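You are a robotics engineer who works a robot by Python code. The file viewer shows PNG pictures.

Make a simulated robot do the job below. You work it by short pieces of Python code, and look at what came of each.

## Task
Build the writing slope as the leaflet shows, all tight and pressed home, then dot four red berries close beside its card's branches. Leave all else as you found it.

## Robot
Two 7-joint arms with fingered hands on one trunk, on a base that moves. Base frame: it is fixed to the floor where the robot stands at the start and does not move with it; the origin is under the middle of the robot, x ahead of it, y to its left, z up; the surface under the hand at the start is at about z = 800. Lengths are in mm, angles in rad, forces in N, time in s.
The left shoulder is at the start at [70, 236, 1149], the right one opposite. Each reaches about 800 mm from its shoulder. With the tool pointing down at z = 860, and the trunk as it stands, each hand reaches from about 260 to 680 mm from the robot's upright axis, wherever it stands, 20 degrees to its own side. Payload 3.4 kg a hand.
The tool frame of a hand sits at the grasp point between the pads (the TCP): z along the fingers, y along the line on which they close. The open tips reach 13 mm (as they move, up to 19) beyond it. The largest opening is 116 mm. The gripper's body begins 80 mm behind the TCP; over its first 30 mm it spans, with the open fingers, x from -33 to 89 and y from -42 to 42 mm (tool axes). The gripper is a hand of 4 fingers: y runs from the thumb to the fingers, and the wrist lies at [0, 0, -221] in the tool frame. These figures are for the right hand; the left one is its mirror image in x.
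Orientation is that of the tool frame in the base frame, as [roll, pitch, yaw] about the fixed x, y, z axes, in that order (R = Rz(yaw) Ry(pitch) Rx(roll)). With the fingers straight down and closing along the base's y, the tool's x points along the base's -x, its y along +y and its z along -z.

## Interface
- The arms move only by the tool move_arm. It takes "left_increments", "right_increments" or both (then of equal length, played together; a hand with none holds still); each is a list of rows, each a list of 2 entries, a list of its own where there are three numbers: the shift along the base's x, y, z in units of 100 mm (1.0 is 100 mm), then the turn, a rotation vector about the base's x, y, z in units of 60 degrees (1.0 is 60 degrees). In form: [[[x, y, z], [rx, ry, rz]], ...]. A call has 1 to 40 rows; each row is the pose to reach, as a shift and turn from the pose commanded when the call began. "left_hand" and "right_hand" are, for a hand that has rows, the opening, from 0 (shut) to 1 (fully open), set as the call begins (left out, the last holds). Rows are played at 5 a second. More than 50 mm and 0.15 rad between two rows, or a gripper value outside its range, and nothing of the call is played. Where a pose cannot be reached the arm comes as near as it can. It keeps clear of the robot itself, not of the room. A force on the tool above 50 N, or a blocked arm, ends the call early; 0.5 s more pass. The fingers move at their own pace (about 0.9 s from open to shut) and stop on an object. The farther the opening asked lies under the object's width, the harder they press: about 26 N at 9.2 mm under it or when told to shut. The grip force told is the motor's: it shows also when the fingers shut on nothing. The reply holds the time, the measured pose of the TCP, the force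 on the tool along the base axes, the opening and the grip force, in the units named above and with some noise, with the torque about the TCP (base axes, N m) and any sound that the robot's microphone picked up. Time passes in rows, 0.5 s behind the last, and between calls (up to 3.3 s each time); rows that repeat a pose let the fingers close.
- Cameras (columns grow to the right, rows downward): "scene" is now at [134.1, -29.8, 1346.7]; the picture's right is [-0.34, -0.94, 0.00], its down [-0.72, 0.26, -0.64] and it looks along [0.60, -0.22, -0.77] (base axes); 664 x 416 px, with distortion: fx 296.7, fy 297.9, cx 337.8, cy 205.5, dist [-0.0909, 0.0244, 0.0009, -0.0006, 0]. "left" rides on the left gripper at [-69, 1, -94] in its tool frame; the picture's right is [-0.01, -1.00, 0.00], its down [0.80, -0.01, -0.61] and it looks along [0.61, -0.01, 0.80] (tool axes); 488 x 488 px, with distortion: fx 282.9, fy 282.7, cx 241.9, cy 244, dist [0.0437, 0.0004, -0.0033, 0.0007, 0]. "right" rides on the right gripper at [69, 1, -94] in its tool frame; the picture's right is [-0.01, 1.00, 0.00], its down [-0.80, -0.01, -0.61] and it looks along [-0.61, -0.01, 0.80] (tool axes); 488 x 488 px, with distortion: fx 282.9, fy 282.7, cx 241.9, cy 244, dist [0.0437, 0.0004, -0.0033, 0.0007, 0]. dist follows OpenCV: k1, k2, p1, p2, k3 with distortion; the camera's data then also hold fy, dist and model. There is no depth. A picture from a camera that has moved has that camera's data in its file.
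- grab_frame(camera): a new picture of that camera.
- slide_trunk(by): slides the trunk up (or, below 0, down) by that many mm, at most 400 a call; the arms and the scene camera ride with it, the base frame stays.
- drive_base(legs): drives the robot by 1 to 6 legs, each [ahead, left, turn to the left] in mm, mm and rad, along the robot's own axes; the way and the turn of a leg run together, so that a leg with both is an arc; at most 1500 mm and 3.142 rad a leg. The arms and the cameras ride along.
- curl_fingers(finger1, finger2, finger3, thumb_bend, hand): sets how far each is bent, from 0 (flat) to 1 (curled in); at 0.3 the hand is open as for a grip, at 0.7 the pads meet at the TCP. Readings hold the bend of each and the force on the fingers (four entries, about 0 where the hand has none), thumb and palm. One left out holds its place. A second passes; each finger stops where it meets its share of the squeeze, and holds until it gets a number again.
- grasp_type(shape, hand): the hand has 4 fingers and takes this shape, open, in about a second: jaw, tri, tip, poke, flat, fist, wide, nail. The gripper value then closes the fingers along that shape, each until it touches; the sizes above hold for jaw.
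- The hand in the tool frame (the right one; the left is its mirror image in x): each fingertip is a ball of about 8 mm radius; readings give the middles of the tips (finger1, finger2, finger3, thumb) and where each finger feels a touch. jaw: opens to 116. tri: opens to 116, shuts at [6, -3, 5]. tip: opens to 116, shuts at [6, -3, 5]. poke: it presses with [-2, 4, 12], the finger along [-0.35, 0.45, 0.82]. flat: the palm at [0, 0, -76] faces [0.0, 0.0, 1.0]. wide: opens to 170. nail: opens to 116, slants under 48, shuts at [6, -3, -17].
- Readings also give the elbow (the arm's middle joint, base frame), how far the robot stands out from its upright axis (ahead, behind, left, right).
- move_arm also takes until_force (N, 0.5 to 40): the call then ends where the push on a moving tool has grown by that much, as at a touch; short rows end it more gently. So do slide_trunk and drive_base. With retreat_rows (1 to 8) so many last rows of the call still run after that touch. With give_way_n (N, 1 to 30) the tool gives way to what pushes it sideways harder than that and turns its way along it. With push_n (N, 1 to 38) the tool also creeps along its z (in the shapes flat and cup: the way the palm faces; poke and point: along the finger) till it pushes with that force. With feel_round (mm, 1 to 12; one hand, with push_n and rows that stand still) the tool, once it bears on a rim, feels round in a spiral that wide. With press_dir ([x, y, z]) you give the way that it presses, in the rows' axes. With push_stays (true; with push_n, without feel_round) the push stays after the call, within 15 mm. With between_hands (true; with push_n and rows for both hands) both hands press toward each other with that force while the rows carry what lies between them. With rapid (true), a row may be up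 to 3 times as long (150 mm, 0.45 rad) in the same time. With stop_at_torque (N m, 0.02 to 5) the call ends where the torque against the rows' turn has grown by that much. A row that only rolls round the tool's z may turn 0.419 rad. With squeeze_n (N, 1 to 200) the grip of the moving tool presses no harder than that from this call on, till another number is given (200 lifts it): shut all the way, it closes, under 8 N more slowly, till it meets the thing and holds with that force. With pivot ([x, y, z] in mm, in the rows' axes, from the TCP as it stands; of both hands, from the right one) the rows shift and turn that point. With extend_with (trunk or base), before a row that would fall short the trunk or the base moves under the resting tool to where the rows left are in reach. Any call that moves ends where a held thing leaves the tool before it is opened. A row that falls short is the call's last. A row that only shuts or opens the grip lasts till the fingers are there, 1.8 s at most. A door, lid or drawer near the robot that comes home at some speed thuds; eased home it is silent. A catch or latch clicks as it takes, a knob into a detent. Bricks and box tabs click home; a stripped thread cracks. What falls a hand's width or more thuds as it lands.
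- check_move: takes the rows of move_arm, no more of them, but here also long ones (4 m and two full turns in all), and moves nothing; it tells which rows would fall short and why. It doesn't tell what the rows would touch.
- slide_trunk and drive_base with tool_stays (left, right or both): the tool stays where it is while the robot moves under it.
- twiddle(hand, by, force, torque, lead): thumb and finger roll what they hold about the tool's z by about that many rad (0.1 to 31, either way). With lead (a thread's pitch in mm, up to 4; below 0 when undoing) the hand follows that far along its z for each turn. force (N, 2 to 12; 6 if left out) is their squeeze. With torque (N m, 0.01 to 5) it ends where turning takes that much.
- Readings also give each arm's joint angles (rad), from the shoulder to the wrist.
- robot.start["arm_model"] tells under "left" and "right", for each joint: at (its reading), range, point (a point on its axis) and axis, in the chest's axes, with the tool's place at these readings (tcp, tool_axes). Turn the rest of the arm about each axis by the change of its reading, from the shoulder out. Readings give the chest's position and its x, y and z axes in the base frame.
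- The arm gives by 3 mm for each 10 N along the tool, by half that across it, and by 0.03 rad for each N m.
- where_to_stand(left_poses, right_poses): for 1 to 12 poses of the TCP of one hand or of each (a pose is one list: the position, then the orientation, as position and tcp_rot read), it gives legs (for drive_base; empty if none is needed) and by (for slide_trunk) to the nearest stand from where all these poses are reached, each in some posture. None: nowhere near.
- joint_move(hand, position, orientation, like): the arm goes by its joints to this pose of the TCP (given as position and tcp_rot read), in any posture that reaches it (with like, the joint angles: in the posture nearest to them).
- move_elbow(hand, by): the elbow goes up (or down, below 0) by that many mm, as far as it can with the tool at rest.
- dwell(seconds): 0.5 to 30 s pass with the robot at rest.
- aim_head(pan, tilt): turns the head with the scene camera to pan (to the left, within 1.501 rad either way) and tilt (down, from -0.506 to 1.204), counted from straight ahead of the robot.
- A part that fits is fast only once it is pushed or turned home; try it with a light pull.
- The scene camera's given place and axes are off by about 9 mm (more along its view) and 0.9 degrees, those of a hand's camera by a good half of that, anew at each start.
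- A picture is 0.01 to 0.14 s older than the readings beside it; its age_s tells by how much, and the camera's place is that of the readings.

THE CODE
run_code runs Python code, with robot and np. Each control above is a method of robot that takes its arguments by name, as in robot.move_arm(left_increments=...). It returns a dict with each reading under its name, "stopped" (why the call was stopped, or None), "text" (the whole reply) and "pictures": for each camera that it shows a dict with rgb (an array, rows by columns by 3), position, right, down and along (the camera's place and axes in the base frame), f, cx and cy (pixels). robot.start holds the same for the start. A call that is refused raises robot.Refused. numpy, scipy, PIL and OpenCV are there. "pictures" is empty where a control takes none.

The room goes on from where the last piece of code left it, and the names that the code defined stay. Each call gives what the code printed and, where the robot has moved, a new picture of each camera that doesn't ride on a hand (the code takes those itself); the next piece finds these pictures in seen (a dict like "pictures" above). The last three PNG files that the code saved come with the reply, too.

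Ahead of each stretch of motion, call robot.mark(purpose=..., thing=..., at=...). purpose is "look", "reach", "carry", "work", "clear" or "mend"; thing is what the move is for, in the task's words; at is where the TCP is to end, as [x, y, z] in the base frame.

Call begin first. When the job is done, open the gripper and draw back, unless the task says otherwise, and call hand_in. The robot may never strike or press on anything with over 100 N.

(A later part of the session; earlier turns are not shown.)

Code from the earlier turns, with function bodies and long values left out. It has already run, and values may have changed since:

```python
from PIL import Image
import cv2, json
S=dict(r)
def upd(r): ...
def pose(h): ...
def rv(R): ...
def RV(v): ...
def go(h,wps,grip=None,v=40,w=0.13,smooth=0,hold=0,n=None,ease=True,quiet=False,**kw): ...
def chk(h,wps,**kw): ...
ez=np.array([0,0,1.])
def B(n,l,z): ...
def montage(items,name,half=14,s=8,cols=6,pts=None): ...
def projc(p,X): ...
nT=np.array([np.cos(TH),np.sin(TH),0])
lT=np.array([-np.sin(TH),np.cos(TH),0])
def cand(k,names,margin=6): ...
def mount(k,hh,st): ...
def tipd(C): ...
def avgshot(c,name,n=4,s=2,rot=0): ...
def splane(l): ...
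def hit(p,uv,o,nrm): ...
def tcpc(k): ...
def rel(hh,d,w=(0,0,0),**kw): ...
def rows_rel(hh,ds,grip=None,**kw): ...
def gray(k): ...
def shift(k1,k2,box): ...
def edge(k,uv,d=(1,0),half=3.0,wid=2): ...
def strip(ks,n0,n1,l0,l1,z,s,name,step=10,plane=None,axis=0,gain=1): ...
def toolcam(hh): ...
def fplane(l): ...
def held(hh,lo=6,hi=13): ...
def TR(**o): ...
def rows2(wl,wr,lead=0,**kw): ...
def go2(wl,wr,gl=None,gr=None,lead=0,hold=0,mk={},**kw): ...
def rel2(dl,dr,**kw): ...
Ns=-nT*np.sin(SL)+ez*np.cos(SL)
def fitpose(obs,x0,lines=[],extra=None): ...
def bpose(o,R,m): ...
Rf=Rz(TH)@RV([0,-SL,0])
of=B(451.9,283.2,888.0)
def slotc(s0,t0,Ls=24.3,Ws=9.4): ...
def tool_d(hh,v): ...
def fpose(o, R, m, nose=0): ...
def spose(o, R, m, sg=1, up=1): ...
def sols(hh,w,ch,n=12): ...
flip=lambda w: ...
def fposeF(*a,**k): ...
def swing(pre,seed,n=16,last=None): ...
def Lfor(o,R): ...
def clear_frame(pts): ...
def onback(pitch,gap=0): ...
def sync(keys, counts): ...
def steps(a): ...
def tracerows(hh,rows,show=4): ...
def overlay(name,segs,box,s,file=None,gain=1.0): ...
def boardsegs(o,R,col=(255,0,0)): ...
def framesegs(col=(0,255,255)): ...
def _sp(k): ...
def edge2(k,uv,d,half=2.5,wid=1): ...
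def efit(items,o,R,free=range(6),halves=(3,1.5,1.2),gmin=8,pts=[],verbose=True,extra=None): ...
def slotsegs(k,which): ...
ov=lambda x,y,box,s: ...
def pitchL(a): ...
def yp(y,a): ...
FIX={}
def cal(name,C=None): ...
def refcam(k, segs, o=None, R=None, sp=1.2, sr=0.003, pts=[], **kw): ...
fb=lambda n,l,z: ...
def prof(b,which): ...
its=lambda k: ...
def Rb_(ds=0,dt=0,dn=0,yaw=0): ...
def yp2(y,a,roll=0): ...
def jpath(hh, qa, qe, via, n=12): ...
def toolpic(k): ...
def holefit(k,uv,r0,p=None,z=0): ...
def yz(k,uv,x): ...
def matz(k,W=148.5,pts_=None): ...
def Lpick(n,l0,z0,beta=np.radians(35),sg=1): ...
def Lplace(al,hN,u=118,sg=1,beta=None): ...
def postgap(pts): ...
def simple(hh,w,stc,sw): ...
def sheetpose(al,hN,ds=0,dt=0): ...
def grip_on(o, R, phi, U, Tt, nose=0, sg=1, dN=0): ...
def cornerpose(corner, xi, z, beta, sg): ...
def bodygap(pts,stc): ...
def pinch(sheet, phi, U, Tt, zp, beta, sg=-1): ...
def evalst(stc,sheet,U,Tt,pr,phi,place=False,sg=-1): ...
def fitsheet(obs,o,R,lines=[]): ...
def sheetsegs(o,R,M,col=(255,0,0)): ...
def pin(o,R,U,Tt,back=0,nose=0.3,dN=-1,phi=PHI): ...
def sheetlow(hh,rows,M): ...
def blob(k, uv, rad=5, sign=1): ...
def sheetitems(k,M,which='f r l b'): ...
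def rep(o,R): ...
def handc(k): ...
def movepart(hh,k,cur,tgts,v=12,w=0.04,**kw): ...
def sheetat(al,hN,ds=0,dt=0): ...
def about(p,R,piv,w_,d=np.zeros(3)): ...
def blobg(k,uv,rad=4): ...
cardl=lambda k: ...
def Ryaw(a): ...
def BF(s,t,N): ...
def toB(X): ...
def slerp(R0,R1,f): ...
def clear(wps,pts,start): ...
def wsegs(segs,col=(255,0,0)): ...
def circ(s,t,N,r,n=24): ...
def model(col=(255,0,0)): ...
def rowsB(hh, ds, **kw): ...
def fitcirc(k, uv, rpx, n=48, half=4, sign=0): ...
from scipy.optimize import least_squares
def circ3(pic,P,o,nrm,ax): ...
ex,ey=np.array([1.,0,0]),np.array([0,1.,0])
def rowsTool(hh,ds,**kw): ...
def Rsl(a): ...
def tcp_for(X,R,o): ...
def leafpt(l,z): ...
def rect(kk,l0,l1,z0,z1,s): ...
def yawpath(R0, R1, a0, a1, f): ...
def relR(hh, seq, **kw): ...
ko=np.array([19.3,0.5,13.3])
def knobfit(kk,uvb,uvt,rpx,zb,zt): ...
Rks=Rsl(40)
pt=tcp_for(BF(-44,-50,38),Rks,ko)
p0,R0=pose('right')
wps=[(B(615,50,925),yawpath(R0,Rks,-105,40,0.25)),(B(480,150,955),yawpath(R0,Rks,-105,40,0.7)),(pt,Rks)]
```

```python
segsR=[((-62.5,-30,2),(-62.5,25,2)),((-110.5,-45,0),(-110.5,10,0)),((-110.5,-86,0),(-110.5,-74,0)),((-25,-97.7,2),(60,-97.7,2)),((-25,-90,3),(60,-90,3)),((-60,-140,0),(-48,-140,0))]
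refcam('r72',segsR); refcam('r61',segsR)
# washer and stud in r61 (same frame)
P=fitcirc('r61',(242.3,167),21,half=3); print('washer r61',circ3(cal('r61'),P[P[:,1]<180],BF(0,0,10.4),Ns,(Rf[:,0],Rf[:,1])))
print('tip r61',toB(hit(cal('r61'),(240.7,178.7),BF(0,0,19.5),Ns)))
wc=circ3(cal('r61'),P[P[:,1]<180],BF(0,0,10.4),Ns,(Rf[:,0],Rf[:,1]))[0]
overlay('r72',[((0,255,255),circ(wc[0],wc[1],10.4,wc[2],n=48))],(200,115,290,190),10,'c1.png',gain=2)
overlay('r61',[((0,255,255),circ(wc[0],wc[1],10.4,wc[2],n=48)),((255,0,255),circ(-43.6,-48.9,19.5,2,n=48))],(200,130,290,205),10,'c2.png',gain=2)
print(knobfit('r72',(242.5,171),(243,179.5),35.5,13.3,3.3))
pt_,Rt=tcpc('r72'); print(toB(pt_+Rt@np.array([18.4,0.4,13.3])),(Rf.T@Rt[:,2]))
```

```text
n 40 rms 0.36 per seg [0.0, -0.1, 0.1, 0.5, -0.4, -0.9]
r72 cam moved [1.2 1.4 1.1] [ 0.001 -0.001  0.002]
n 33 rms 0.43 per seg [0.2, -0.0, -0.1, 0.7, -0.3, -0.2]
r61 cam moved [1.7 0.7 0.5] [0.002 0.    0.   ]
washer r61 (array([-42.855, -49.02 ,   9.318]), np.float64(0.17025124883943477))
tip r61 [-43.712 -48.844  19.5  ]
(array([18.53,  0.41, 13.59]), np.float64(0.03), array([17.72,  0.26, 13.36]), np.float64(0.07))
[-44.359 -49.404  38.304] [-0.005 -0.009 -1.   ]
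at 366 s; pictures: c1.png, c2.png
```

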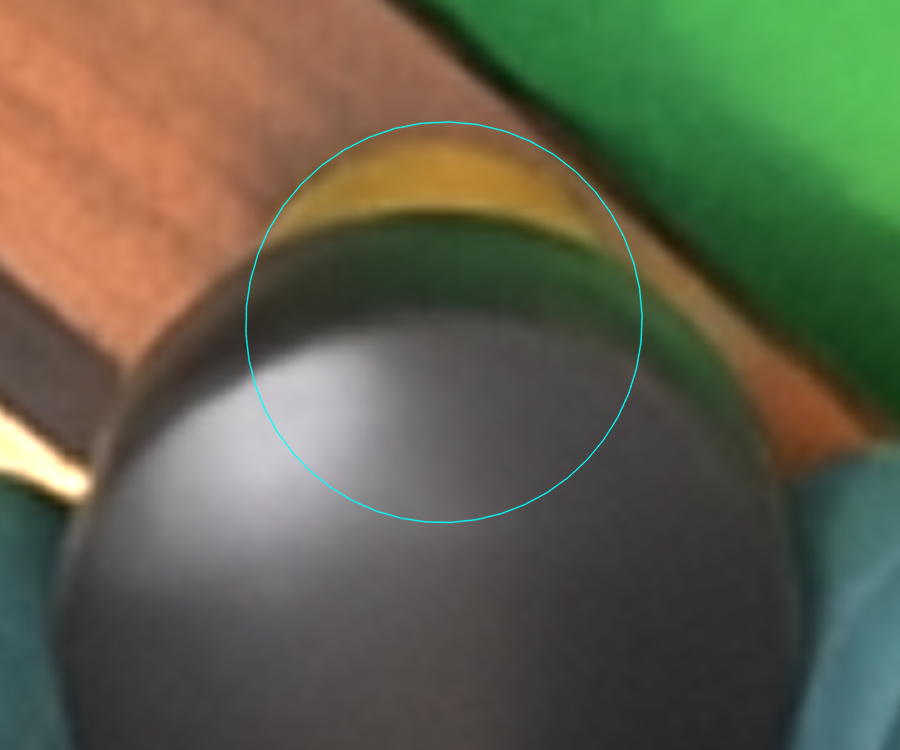

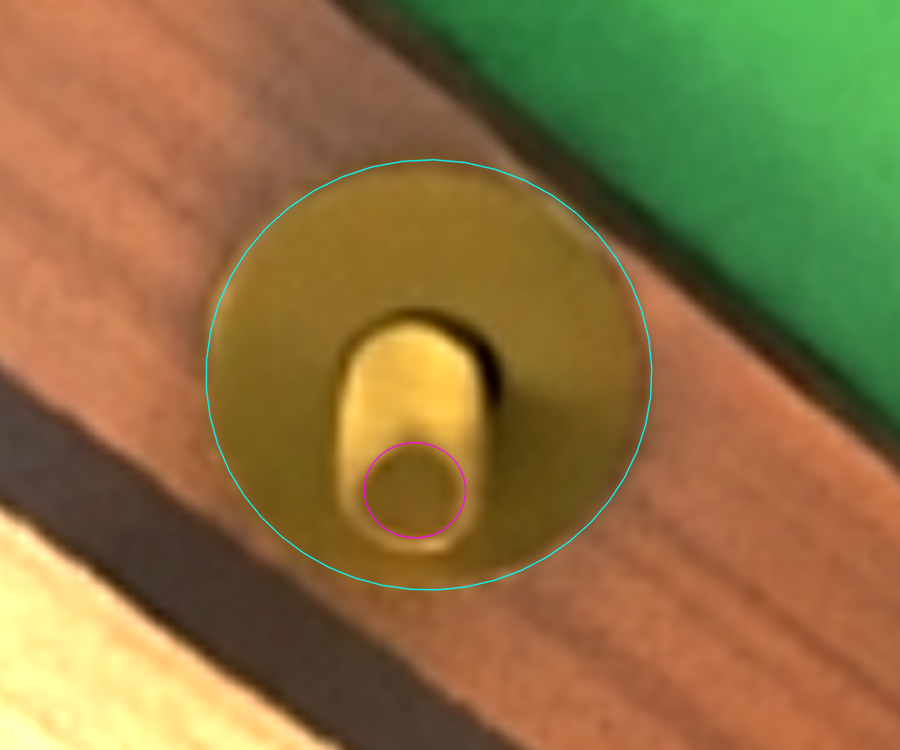

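```python
ko=np.array([18.4,0.4,13.3])
d=(0.3,0.5)
r=rowsB('right',[(d[0],d[1],-8),(d[0],d[1],-14),(d[0],d[1],-17),(d[0],d[1],-19),(d[0],d[1],-21),(d[0],d[1],-24),(d[0],d[1],-27),(d[0],d[1],-30)],until_force=3)
p,R=pose('right'); print(toB(p+R@ko))
k=avgshot('right','r73',n=3)
refcam('r73',segsR); pt_,Rt=tcpc('r73'); print(toB(pt_+Rt@ko))
print(knobfit('r73',(242.5,171),(243,179.5),35.5,13.3,3.3))
print([l for l in r['text'].split('\n') if 'sound' in l or 'heard' in l or 'click' in l])
```

```text
STOPPED: stopped in row 6 (right hand): the force on the tool changed by as much as was asked; the commanded pose now lies on the row's line, as far along as the tool got
right p [327.7, 303.5, 905.4] rot [2.97, -0.194, 0.942] F [0.3, -0.9, 0.7] M [0.01, -0.03, 0.04] open 13.3 grip 12.1 
   ff [11.8, 0.0, 0.1, 0.1, 12.2, 0.0] q [1.571, 0.216, -1.658, 2.168, -1.831, 1.651, -0.087] elb [479.2, 67.4, 1144.1]
  > right_touch: [[18.9, 12.0, 3.9], -, -, [18.1, -12.9, 3.5]]
  > right joints allow a turn about the tool's z of: [3.142, -2.967]
  > stopped in row 6 (right hand): the force on the tool changed by as much as was asked; the commanded pose now lies on the row's line, as far along as the tool got
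   T [387.4 222.4 905.4] F(T) [ 0.1 -0.9  0.7] M(T) [ 0.   -0.03  0.04]
[-43.537 -49.36   20.109]
n 38 rms 0.45 per seg [0.0, 0.0, -0.9, 0.6, -0.5, -0.2]
r73 cam moved [0.5 1.  0.6] [ 0.005  0.    -0.   ]
[-43.166 -49.325  20.119]
(array([18.16,  0.24, 13.78]), np.float64(0.05), array([17.61,  0.24, 13.5 ]), np.float64(0.03))
[]
at 368 s; pictures: scene, r73.png
```

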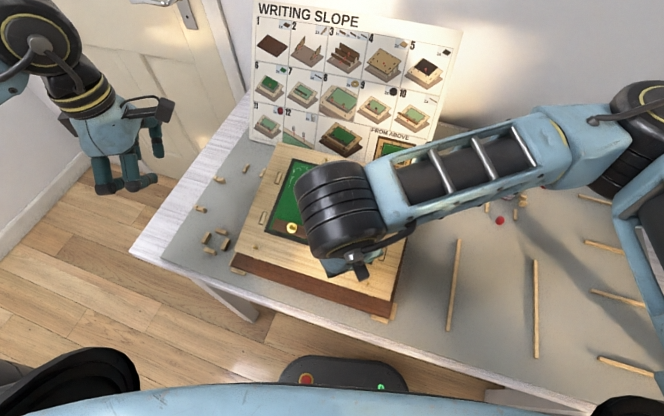

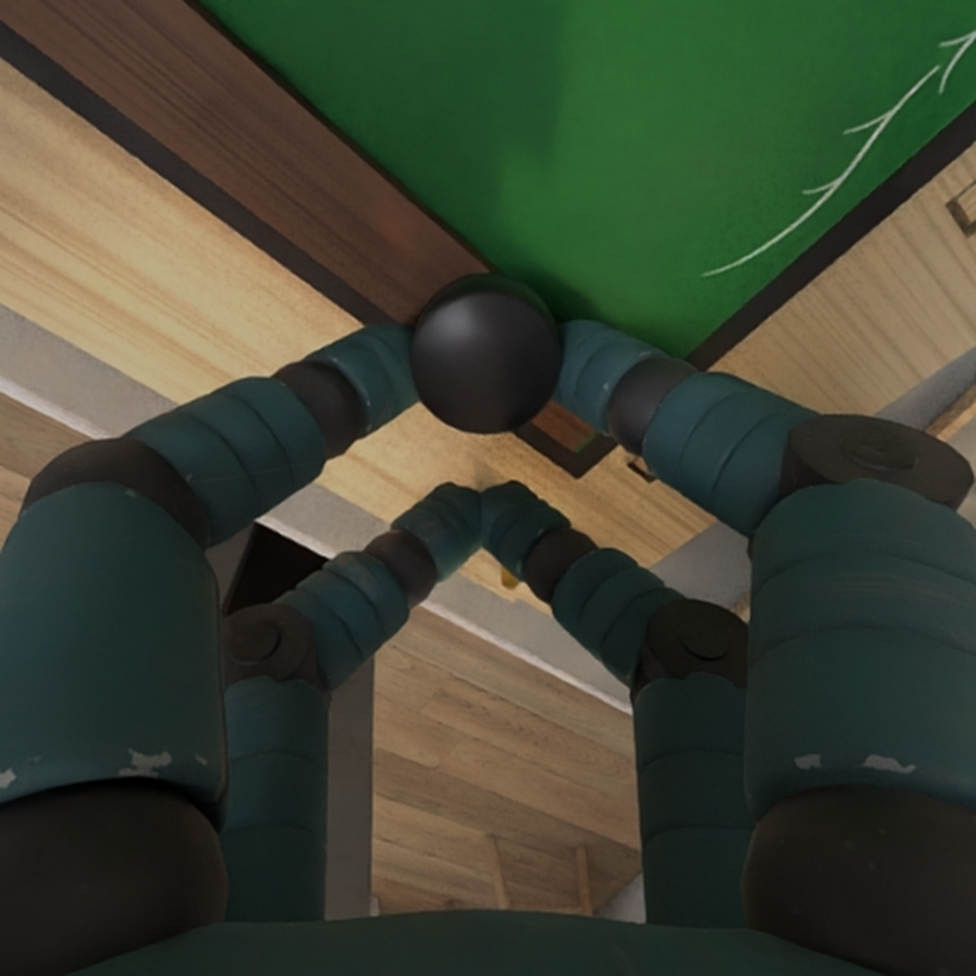

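```python
robot.mark(purpose="work",thing="knob",at=[float(v) for v in tcp_for(BF(-44,-50,11),Rks,ko)])
r=rowsB('right',[(0,0,0)]*5,push_n=8,feel_round=2.5,squeeze_n=18,grip=0.0)
print([l for l in r['text'].split('\n') if not l.startswith(('left','right_j','chest','stands','robot','trunk','head'))])
p,R=pose('right'); print(toB(p+R@ko))
k=avgshot('right','r74',n=3)
refcam('r74',segsR); pt_,Rt=tcpc('r74'); print(toB(pt_+Rt@ko))
print(knobfit('r74',(242.5,171),(243,179.5),35.5,13.3,3.3))
```

```text
STOPPED: stopped in row 5 (right hand): it sank and bears again, or is held from two sides; the commanded pose is now the measured one
right p [327.4, 300.8, 898.7] rot [2.986, -0.227, 0.928] F [0.1, -0.9, 3.7] M [0.04, -0.03, 0.01] open 13.1 grip 17.8 
   ff [18.9, 0.0, 0.0, 0.0, 17.9, 0.1] q [1.56, 0.237, -1.679, 2.201, -1.881, 1.627, -0.058] elb [478.5, 58.2, 1137.7]
  > left_mean force: [0.09, 0.0, -0.08]
  > right_mean force: [-0.42, -0.13, 4.02]
  > right_touch: [[19.0, 12.3, 3.6], -, -, [17.8, -11.4, 2.9]]
  > right joints allow a turn about the tool's z of: [3.142, -2.967]
  > the right tool went since the first touch: [-0.2, -2.2, -5.8]
  > stopped in row 5 (right hand): it sank and bears again, or is held from two sides; the commanded pose is now the measured one
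   T [386.5 219.8 898.7] F(T) [-0.1 -0.9  3.7] M(T) [ 0.03 -0.04  0.01]
['time: 373.4', 'right_position: [327.4, 300.8, 898.7]', 'right_tcp_rot: [2.986, -0.227, 0.928]', 'right_wrist_force: [0.1, -0.9, 3.7]', 'right_mean force: [-0.42, -0.13, 4.02]', 'right_moment: [0.04, -0.03, 0.01]', 'right_opening: 13.1', 'right_grip_force: 17.8', 'right_shape: tip', 'right_bend: [0.64, 0.72, 0.71, 0.63]', 'right_finger forces: [18.9, 0.0, 0.0, 0.0, 17.9, 0.1]', 'right_fingertips: [[18.9, 17.1, 3.9], [-18.7, 3.8, 3.4], [-18.4, -5.2, 3.6], [18.0, -16.8, 3.9]]', 'right_touch: [[19.0, 12.3, 3.6], -, -, [17.8, -11.4, 2.9]]', 'right_elbow: [478.5, 58.2, 1137.7]', "right joints allow a turn about the tool's z of: [3.142, -2.967]", 'the right tool went since the first touch: [-0.2, -2.2, -5.8]', 'stopped in row 5 (right hand): it sank and bears again, or is held from two sides; the commanded pose is now the measured one']
[-45.724 -51.811  14.425]
n 26 rms 0.49 per seg [None, 0.1, -1.1, 0.6, -0.5, -0.2]
r74 cam moved [ 0.4  0.3 -0.4] [ 0.001 -0.001 -0.001]
[-45.867 -50.455  14.301]
(array([17.9 ,  0.16, 13.68]), np.float64(0.07), array([17.26,  0.56, 13.35]), np.float64(0.02))
at 373 s; pictures: scene, r74.png
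```

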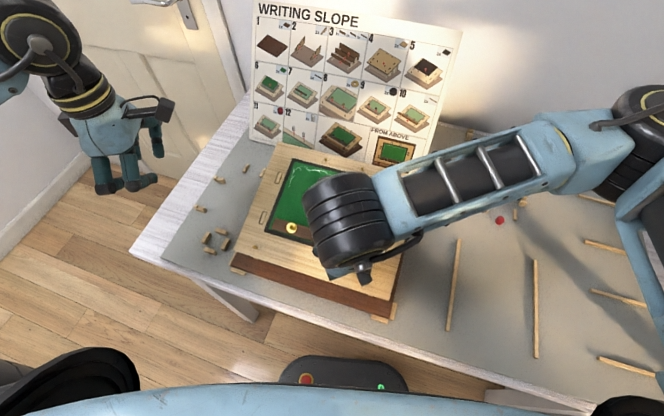

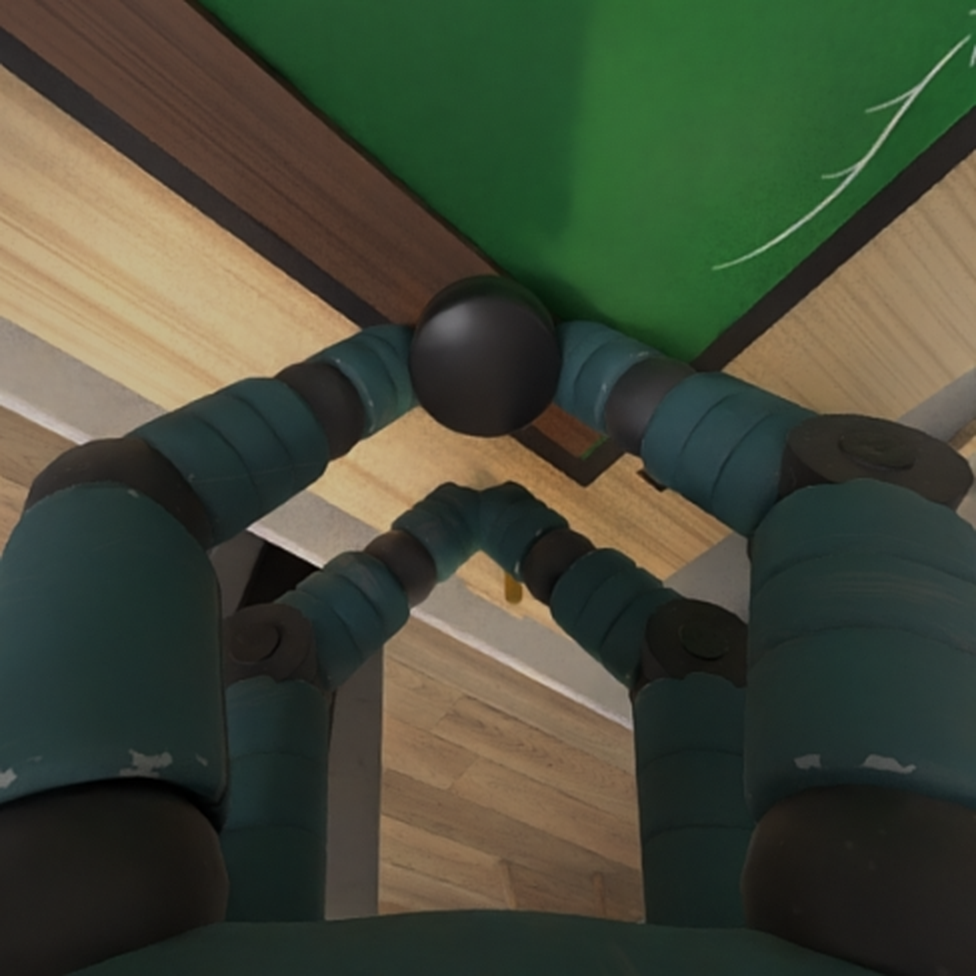

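```python
segsR=[((-62.5,-30,2),(-62.5,12,2)),((-110.5,-40,0),(-110.5,0,0)),((-110.5,-80,0),(-110.5,-70,0)),((-25,-98.1,2),(55,-98.1,2)),((-25,-89.8,3),(55,-89.8,3)),((-62.5,-95,2),(-62.5,-82,2)),((-61,-98.1,2),(-54,-98.1,2))]
for kk in ('r61','r72','r73','r74'):
    refcam(kk,segsR,halves=(6,3,1.5,1.2),sp=2.0,sr=0.004)
    pt_,Rt=tcpc(kk); print(kk,toB(pt_+Rt@ko),(Rf.T@Rt[:,2]).round(3))
print('tip r61',toB(hit(cal('r61'),(240.7,178.7),BF(0,0,19.5),Ns)))
overlay('r74',model()+[((255,255,0),circ(-43.7,-48.9,15.5,13.6,n=60)),((255,0,255),circ(-43.7,-48.9,25.5,13.6,n=60))],(100,60,400,330),4,'c1.png',gain=1.6)
overlay('r73',model()+[((255,255,0),circ(-43.7,-48.9,20.5,13.6,n=60)),((255,0,255),circ(-43.7,-48.9,30.5,13.6,n=60))],(100,60,400,330),4,'c2.png',gain=1.6)
```

```text
n 44 rms 0.68 per seg [-0.0, -0.3, 0.3, 0.5, -1.3, -0.0, 0.1]
r61 cam moved [1.9 3.3 2.2] [-0.012 -0.005  0.006]
r61 [-43.039 -48.752  18.84 ] [-0.001 -0.003 -1.   ]
n 42 rms 0.66 per seg [-0.0, -0.1, 0.1, 0.3, -1.7, 0.1, 0.2]
r72 cam moved [1.2 1.6 1.6] [-0.003 -0.002  0.004]
r72 [-44.359 -49.404  38.304] [-0.005 -0.009 -1.   ]
n 39 rms 0.63 per seg [-0.0, 0.2, -0.1, 1.1, -0.4, 0.1, 0.1]
r73 cam moved [1.3 4.8 1.1] [-0.019 -0.001  0.006]
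r73 [-43.166 -49.325  20.119] [-0.005 -0.008 -1.   ]
n 40 rms 0.58 per seg [-0.0, 0.1, 0.1, 0.6, -0.5, -0.0, 0.1]
r74 cam moved [2.6 6.3 9.1] [-0.008 -0.003  0.005]
r74 [-45.867 -50.455  14.301] [ 0.007  0.022 -1.   ]
tip r61 [-43.217 -48.434  19.5  ]
at 373 s; pictures: c1.png, c2.png
```

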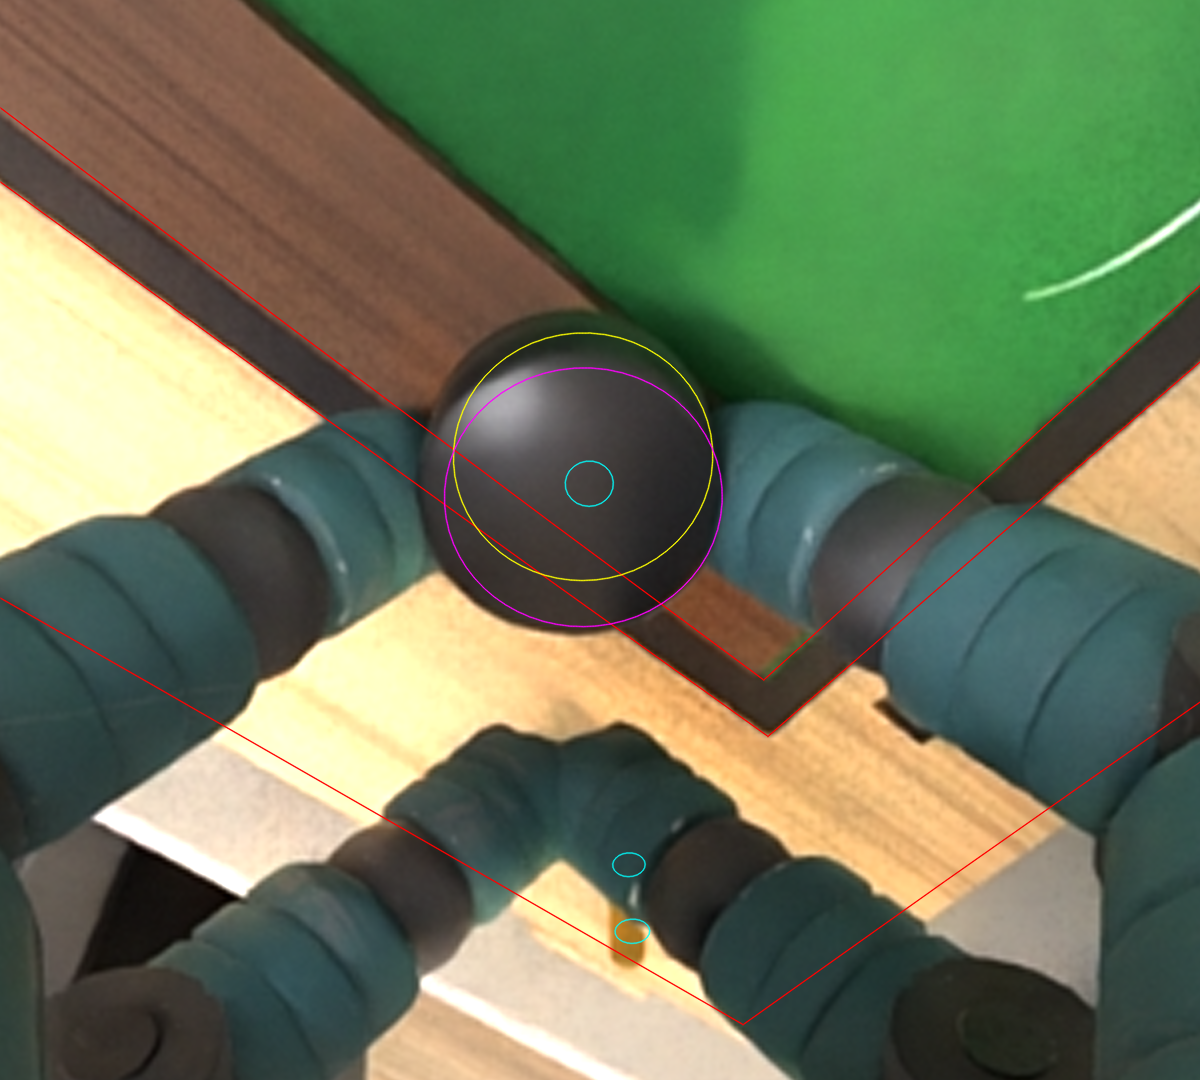

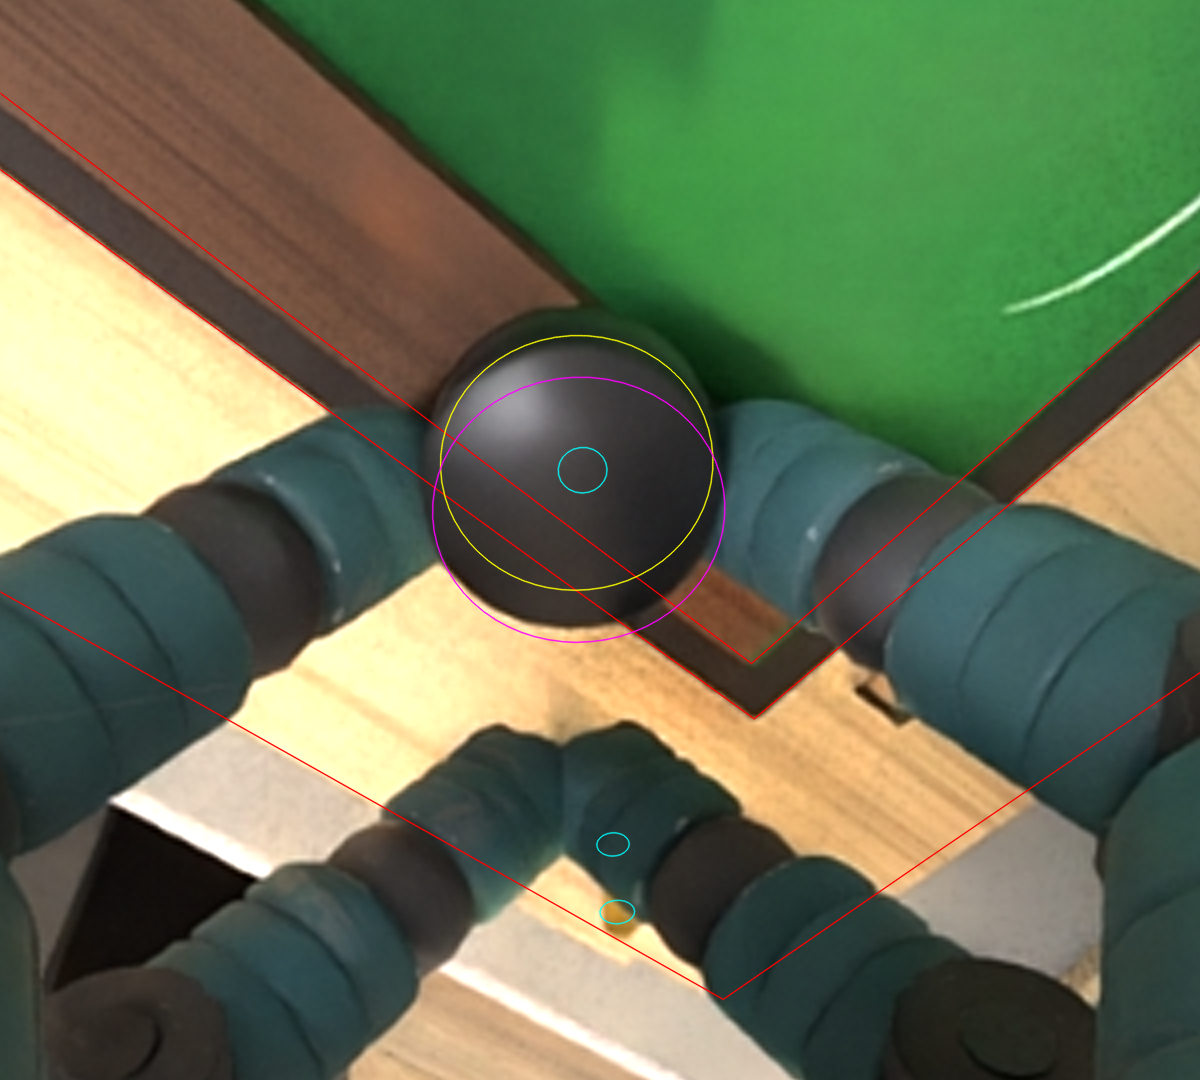

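```python
for kk in ('r58','r59','r61','r64','r72','r73','r74','l62','l63','l65','l66'): FIX.pop(kk,None)
def movecam(pc,x):
    q=dict(pc); Rm=RV(x[3:6]); q['position']=np.asarray(pc['position'])+x[:3]
    for a in ('right','down','along'): q[a]=Rm@np.asarray(pc[a])
    return q
def fingermask(pc,grow=6):
    a=pc['rgb'].astype('float32'); r_,g_,b_=a[...,0],a[...,1],a[...,2]
    m=((b_>r_*1.05)&(b_>g_*0.72)&(g_>r_*1.08)).astype('uint8')
    m=cv2.morphologyEx(m,cv2.MORPH_OPEN,np.ones((3,3),'uint8'))
    m=cv2.morphologyEx(m,cv2.MORPH_CLOSE,cv2.getStructuringElement(cv2.MORPH_ELLIPSE,(51,51)))
    return cv2.dilate(m,np.ones((2*grow+1,2*grow+1),'uint8'))>0
def edgepts(pc,a,b,half=5,n=None,mask=None):
    # subpixel edge points along the board-frame segment a-b
    A,Bq=BF(*a),BF(*b); n=n or max(4,int(np.linalg.norm(Bq-A)/3))
    X=np.linspace(A,Bq,n); uv=np.array(projc(pc,X)); uv=uv if uv.shape[1]==2 else uv.T
    im=cv2.GaussianBlur(np.log(pc['rgb'].astype('float32')+12),(0,0),0.7); out=[]
    for i in range(n):
        d=uv[min(i+1,n-1)]-uv[max(i-1,0)]; d/=np.linalg.norm(d); nn=np.array([-d[1],d[0]])
        if not (6<uv[i,0]<481 and 6<uv[i,1]<481): continue
        if mask is not None and mask[int(uv[i,1]),int(uv[i,0])]: continue
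        ts=np.arange(-half,half+.01,0.25); v=0
        for o_ in (-2,-1,0,1,2):
            P=uv[i]+ts[:,None]*nn+o_*d
            v=v+cv2.remap(pc['rgb'].astype('float32'),P[:,0].astype('float32')[None],P[:,1].astype('float32')[None],cv2.INTER_CUBIC)[0]/5
        g=np.linalg.norm(np.gradient(v,axis=0),axis=1); j=g.argmax()
        if 2<j<len(g)-3 and g[j]>1.2:
            lo,hi=j-3,j+4; out.append(uv[i]+nn*(ts[lo:hi]*g[lo:hi]).sum()/g[lo:hi].sum())
    return np.array(out)
def measure_seg(pc,a,b,half=5,mask=None):
    P=edgepts(pc,a,b,half,mask=mask); Y=np.array([toB(hit(pc,u,BF(0,0,a[2]),Ns)) for u in P])
    ax=0 if abs(a[0]-b[0])>abs(a[1]-b[1]) else 1
    s_=least_squares(lambda x:Y[:,1-ax]-x[0]-x[1]*(Y[:,ax]-Y[:,ax].mean()),[Y[:,1-ax].mean(),0],loss='soft_l1',f_scale=0.1)
    return ax,Y[:,ax].mean(),s_.x[0],s_.x[1],len(Y),np.median(abs(s_.fun))
pc=cal('r61'); mk_=fingermask(pc)
cand={'matF':((-62.5,-40,2),(-62.5,25,2)),'boardF':((-110.5,-60,0),(-110.5,5,0)),'matR':((-25,-98,2),(55,-98,2)),'cardR':((-25,-90,3),(55,-90,3)),'barB':((-34,-30,3),(-34,25,3))}
for n_,(a,b) in cand.items(): print(n_,np.round(measure_seg(pc,a,b,mask=mk_),3))
im=pc['rgb'].copy(); im[mk_]=im[mk_]//3; Image.fromarray(im.astype('uint8')).resize((976,976)).save('c1.png')
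montage([('r61',(349,141),'tip'),('r61',(428,97),'f1'),('r61',(452,63),'f2'),('r61',(288,242),'matc'),('r61',(472,105),'slot'),('r61',(253,296),'stud')],'c2.png',half=14,s=8,cols=6)
```

```text
matF [  1.    -26.553 -64.548   0.007   8.      0.012]
boardF [   1.     -11.282 -112.23     0.002    7.       0.026]
matR [  0.      5.403 -98.349  -0.005  18.      0.03 ]
cardR [  0.      5.422 -91.131  -0.003  20.      0.023]
barB [  1.    -13.584 -35.346  -0.005  11.      0.022]
at 373 s; pictures: c1.png, c2.png
```

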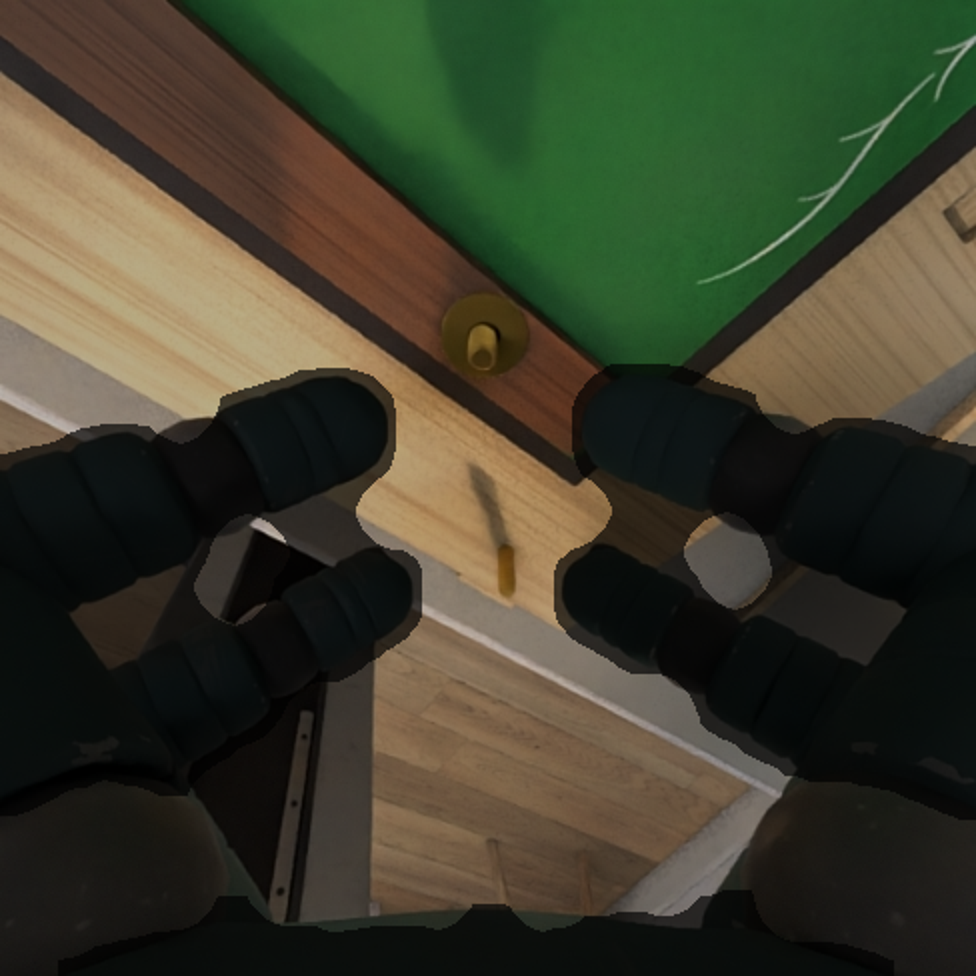

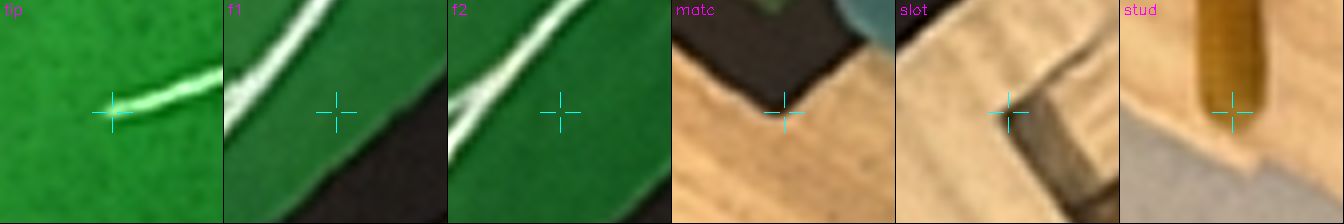

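```python
def P2(pc,X):
    uv=np.array(projc(pc,np.atleast_2d(X))); return uv if uv.shape[-1]==2 else uv.T
def orthoB(pc,s0,t0,N,half,res=0.25):
    g=np.arange(-half,half+1e-6,res); S_,T_=np.meshgrid(s0+g,t0+g,indexing='ij')
    X=of+S_[...,None]*Rf[:,0]+T_[...,None]*Rf[:,1]+N*Rf[:,2]
    uv=P2(pc,X.reshape(-1,3)).reshape(len(g),len(g),2).astype('float32')
    return cv2.remap(pc['rgb'].astype('float32'),uv[...,0],uv[...,1],cv2.INTER_CUBIC)
def matchB(pr,pk,X,half=6,srch=4,res=0.25):
    a=orthoB(pr,*X,half,res).sum(2); b=orthoB(pk,*X,half+srch,res).sum(2)
    c=cv2.matchTemplate(b,a,cv2.TM_CCOEFF_NORMED); i,j=np.unravel_index(c.argmax(),c.shape)
    if not(0<i<c.shape[0]-1 and 0<j<c.shape[1]-1): return None,0
    di=0.5*(c[i-1,j]-c[i+1,j])/(c[i-1,j]-2*c[i,j]+c[i+1,j]); dj=0.5*(c[i,j-1]-c[i,j+1])/(c[i,j-1]-2*c[i,j]+c[i,j+1])
    Y=BF(X[0]+(i+di)*res-srch,X[1]+(j+dj)*res-srch,X[2]); return P2(pk,Y)[0],c[i,j]
def linefrom(pc,a,b,**kw):
    ax,m,c,sl,n,e=measure_seg(pc,a,b,**kw); A=list(a); Bq=list(b)
    A[1-ax]=c+sl*(a[ax]-m); Bq[1-ax]=c+sl*(b[ax]-m); return tuple(A),tuple(Bq)
def regist(k,pr,lines,pts,excl=[],sp=1.0,sr=0.003,verbose=True):
    FIX.pop(k,None); p0=cal(k); x=np.zeros(6); m=fingermask(p0)
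    for (cu,cv_,rr) in excl: m|=np.hypot(*(np.mgrid[:488,:488][::-1]-np.array([cu,cv_])[:,None,None]))<rr
    for half in (6,3,2):
        pc=movecam(p0,x); E=[(a,b,edgepts(pc,a,b,half,mask=m)) for a,b in lines]; E=[e for e in E if len(e[2])>1]
        Q=[]
        for X in pts:
            u0=P2(pc,BF(*X))[0]
            if not(12<u0[0]<476 and 12<u0[1]<476) or m[int(u0[1]),int(u0[0])]: continue
            u,c=matchB(pr,pc,X,half=5,srch=3)
            if u is not None and c>0.85: Q.append((X,u))
        def f(y):
            q=movecam(p0,y); out=[y[:3]/sp*0.25,y[3:]/sr*0.25]
            for a,b,P in E:
                Y=np.array([toB(hit(q,u,BF(0,0,a[2]),Ns)) for u in P])[:,:2]; d=np.array(b[:2])-a[:2]; d/=np.linalg.norm(d)
                out.append(((Y-a[:2])@np.array([-d[1],d[0]]))*2.2/np.sqrt(max(len(P)/3,1)))
            for X,u in Q: out.append(P2(q,BF(*X))[0]-u)
            return np.concatenate(out)
        s_=least_squares(f,x,loss='soft_l1',f_scale=0.3,x_scale=[1,1,1,.005,.005,.005]); x=s_.x
    pc=movecam(p0,x); pt_,Rt=tcpc(k); Rm=RV(x[3:])
    pt2=pc['position']+Rm@(pt_-p0['position']); Rt2=Rm@Rt
    if verbose: print(k,'lines',[len(e[2]) for e in E],'pts',len(Q),'rms',np.sqrt(np.mean(s_.fun[6:]**2)).round(2),'moved',(Rf.T@x[:3]).round(1),x[3:].round(4))
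    return pc,pt2,Rt2
pr=cal('r61'); mk_=fingermask(pr)
linesR=[linefrom(pr,a,b,mask=mk_) for a,b in cand.values()]
ptsR=[tuple(toB(hit(pr,uv,BF(0,0,N),Ns))) for uv,N in [((351,141),3),((412,98),3),((438,64),3),((288,240),2),((474,105),0)]]
print(np.round(ptsR,1))
for N in (18,19.5,21): print('tip',toB(hit(pr,(240.7,178.7),BF(0,0,N),Ns)))
for kk in ('r58','r59','r60','r72','r73','r74'):
    pc,pt2,Rt2=regist(kk,pr,linesR,ptsR,excl=[(243,176,46)] if kk>'r70' else [(244,200,32)])
    o_=np.array([17.94,0.85,-10.2]) if kk<'r70' else ko
    print('   ',toB(pt2+Rt2@o_).round(2),(Rf.T@Rt2[:,2]).round(3))
```

```text
[[  -9.4  -79.7    3. ]
 [  14.5  -84.5    3. ]
 [  25.6  -81.6    3. ]
 [ -63.   -96.9    2. ]
 [  28.3 -107.2   -0. ]]
tip [-46.047 -50.194  18.   ]
tip [-45.51  -49.758  19.5  ]
tip [-44.973 -49.322  21.   ]
r58 lines [21, 7, 17, 18, 15] pts 3 rms 0.11 moved [0.2 0.1 0. ] [ 0.     0.002 -0.002]
    [-44.39 -48.32  37.62] [-0.005 -0.005 -1.   ]
r59 lines [18, 8, 11, 14, 15] pts 2 rms 0.12 moved [-0.2 -0.6  1.1] [ 0.002  0.003 -0.001]
    [-44.07 -49.08  22.08] [-0.006 -0.001 -1.   ]
r60 lines [14, 6, 8, 10, 15] pts 2 rms 0.32 moved [-0.1 -0.4 -0.2] [ 0.002 -0.    -0.005]
    [-44.18 -48.58  11.91] [-0.002 -0.004 -1.   ]
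r72 lines [20, 9, 22, 22, 15] pts 3 rms 0.11 moved [-0.4  0.3  0.3] [ 0.     0.001 -0.001]
    [-44.85 -49.06  38.62] [-0.006 -0.009 -1.   ]
r73 lines [17, 7, 16, 18, 15] pts 5 rms 0.22 moved [-1.1  0.7  0.2] [ 0.     0.001 -0.001]
    [-44.37 -48.56  20.35] [-0.005 -0.008 -1.   ]
r74 lines [17, 7, 15, 17, 14] pts 4 rms 0.11 moved [-0.4 -0.6  0.1] [0.002 0.001 0.   ]
    [-46.33 -50.82  14.39] [ 0.007  0.025 -1.   ]
at 373 s; pictures: none, as the robot has not moved
```

```python
overlay('r52',[],(115,135,170,190),14,'c1.png',gain=2.4)
P52=fitcirc('r52',(140.6,163.6),16.5,n=72,half=2.5); P52t=P52[(P52[:,1]-163.6)*0.87-(P52[:,0]-140.6)*0.5>2]
P68=fitcirc('r68',(244.3,145.5),28,half=3); P68t=P68[P68[:,1]>150]
P69=fitcirc('r69',(239.5,163),33,half=4); P69t=P69[P69[:,1]>168]
for z in (819,822,825,828):
    print(z,[circ3(cal(k_),P_,B(0,0,z),ez,(nT,lT))[0].round(1) for k_,P_ in (('r52',P52t),('r68',P68t),('r69',P69t))])
overlay('r71',[],(150,230,220,290),12,'c2.png',gain=2.4)
overlay('r69',[],(150,265,220,325),12,'c3.png',gain=2.4)
```

```text
819 [array([649.6,  20.2,  13.2]), array([653.6,  20.6,  13.7]), array([653.2,  20.1,  13.8])]
822 [array([651.2,  19.9,  13. ]), array([653.3,  19.7,  13.4]), array([652.8,  18.9,  13.5])]
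825 [array([652.8,  19.5,  12.9]), array([653. ,  18.7,  13.1]), array([652.5,  17.8,  13.1])]
828 [array([654.5,  19.2,  12.7]), array([652.6,  17.8,  12.8]), array([652.1,  16.6,  12.7])]
at 373 s; pictures: c1.png, c2.png, c3.png
```

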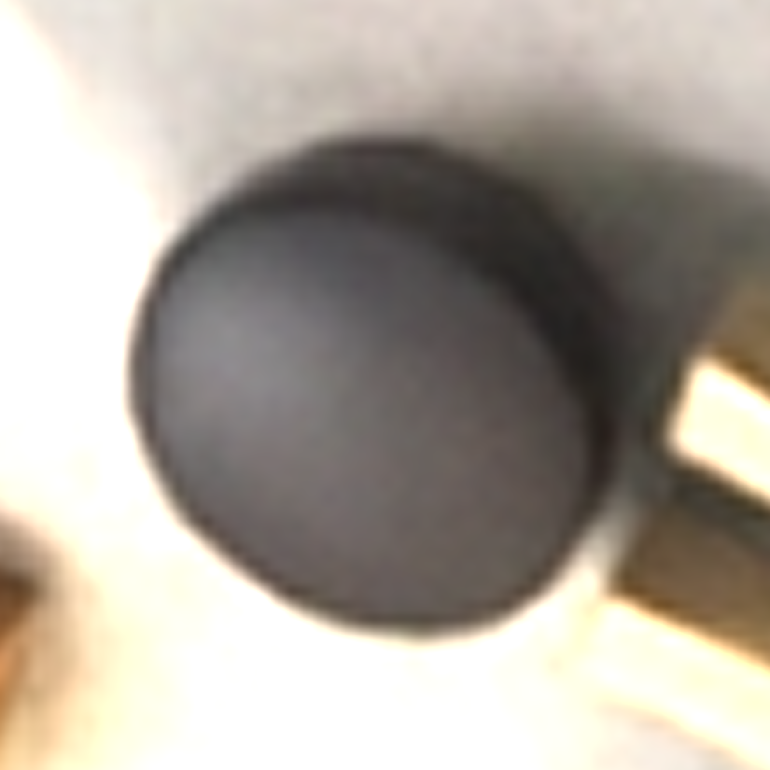

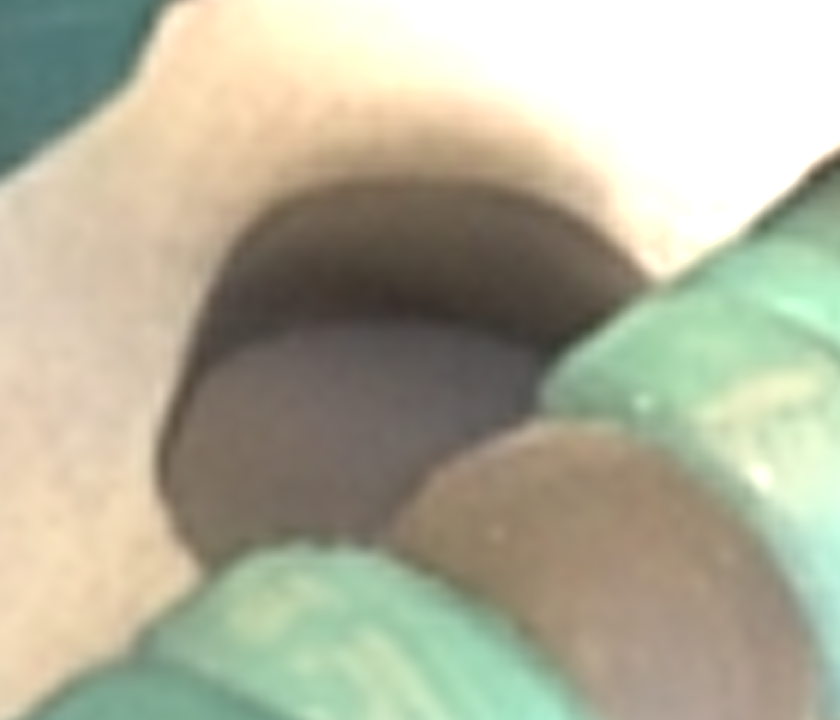

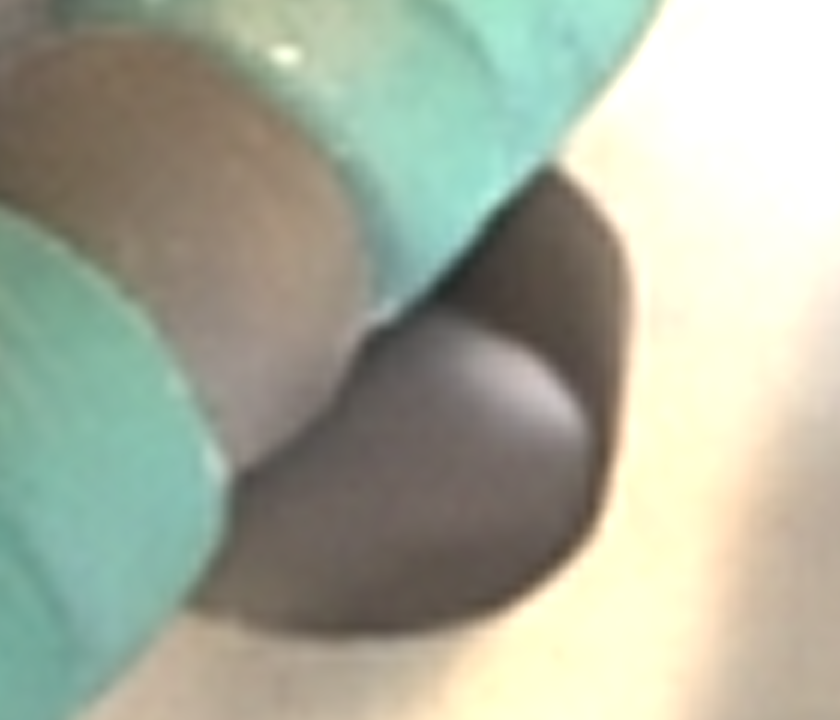

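```python
def spin(hh,kt,ang,step=0.14,align=True,axis=None,lead=0.0,extra=1,shift=None,**kw):
    # turn the tool by ang (clockwise seen from above) about the axis through tool point kt
    p0,R0=pose(hh); ax=-Ns if axis is None else axis
    wa=np.cross(R0[:,2],ax) if align else np.zeros(3)
    n=int(np.ceil(abs(ang)/step)); fr=list((np.arange(n)+1)/n); fr=[fr[0]*0.5]+fr+[1.0]*extra
    rows=[]; prev=np.zeros(3)
    for f in fr:
        g=min(1,abs(ang)*f/0.5)
        Rm=RV(ax*ang*f)@RV(wa*g); v=rv(Rm)
        if np.linalg.norm(v)>1e-6:
            u=v/np.linalg.norm(v); c=[v,v-2*np.pi*u]; v=min(c,key=lambda q:np.linalg.norm(q-prev))
        prev=v
        d=ax*lead*ang*f/(2*np.pi)+(0 if shift is None else np.asarray(shift)*g)
        rows.append([[float(q) for q in d/100],[float(q) for q in v/(np.pi/3)]])
    a={hh+'_increments':rows}
    g_=kw.pop('grip',None)
    if g_ is not None: a[hh+'_hand']=g_
    r=upd(robot.move_arm(**a,pivot=[float(q) for q in R0@kt],**kw))
    p,R=pose(hh); F=np.array(S[hh+'_wrist_force']); M=np.array(S[hh+'_moment']); Mk=M-np.cross(R@kt/1000,F)
    yaw=np.degrees(np.arctan2(R[:,0]@Rf[:,1],R[:,0]@Rf[:,0]))
    print('yaw %.0f'%yaw,'at',toB(p+R@kt).round(1),'F',(Rf.T@F).round(1),'Mk',(Rf.T@Mk).round(3),'ff',S[hh+'_finger forces'],'open',S[hh+'_opening'],S[hh+" joints allow a turn about the tool's z of"],r['stopped'])
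    snd=[l for l in r['text'].split('\n') if any(w_ in l for w_ in ('sound','heard','click','crack','thud'))]
    if snd: print(snd)
    return r
ko=np.array([20.6,0.2,12.5])
r=spin('right',ko,2.7,push_n=4,stop_at_torque=0.2)
k=avgshot('right','r75',n=3)
```

```text
yaw -116 at [-43.7 -50.3  14.5] F [0.3 0.9 4.8] Mk [-0.005 -0.007  0.066] ff [18.2, 0.0, 0.0, 0.0, 17.9, 0.1] open 13.1 [0.524, -5.585] None
at 378 s; pictures: scene, r75.png
```

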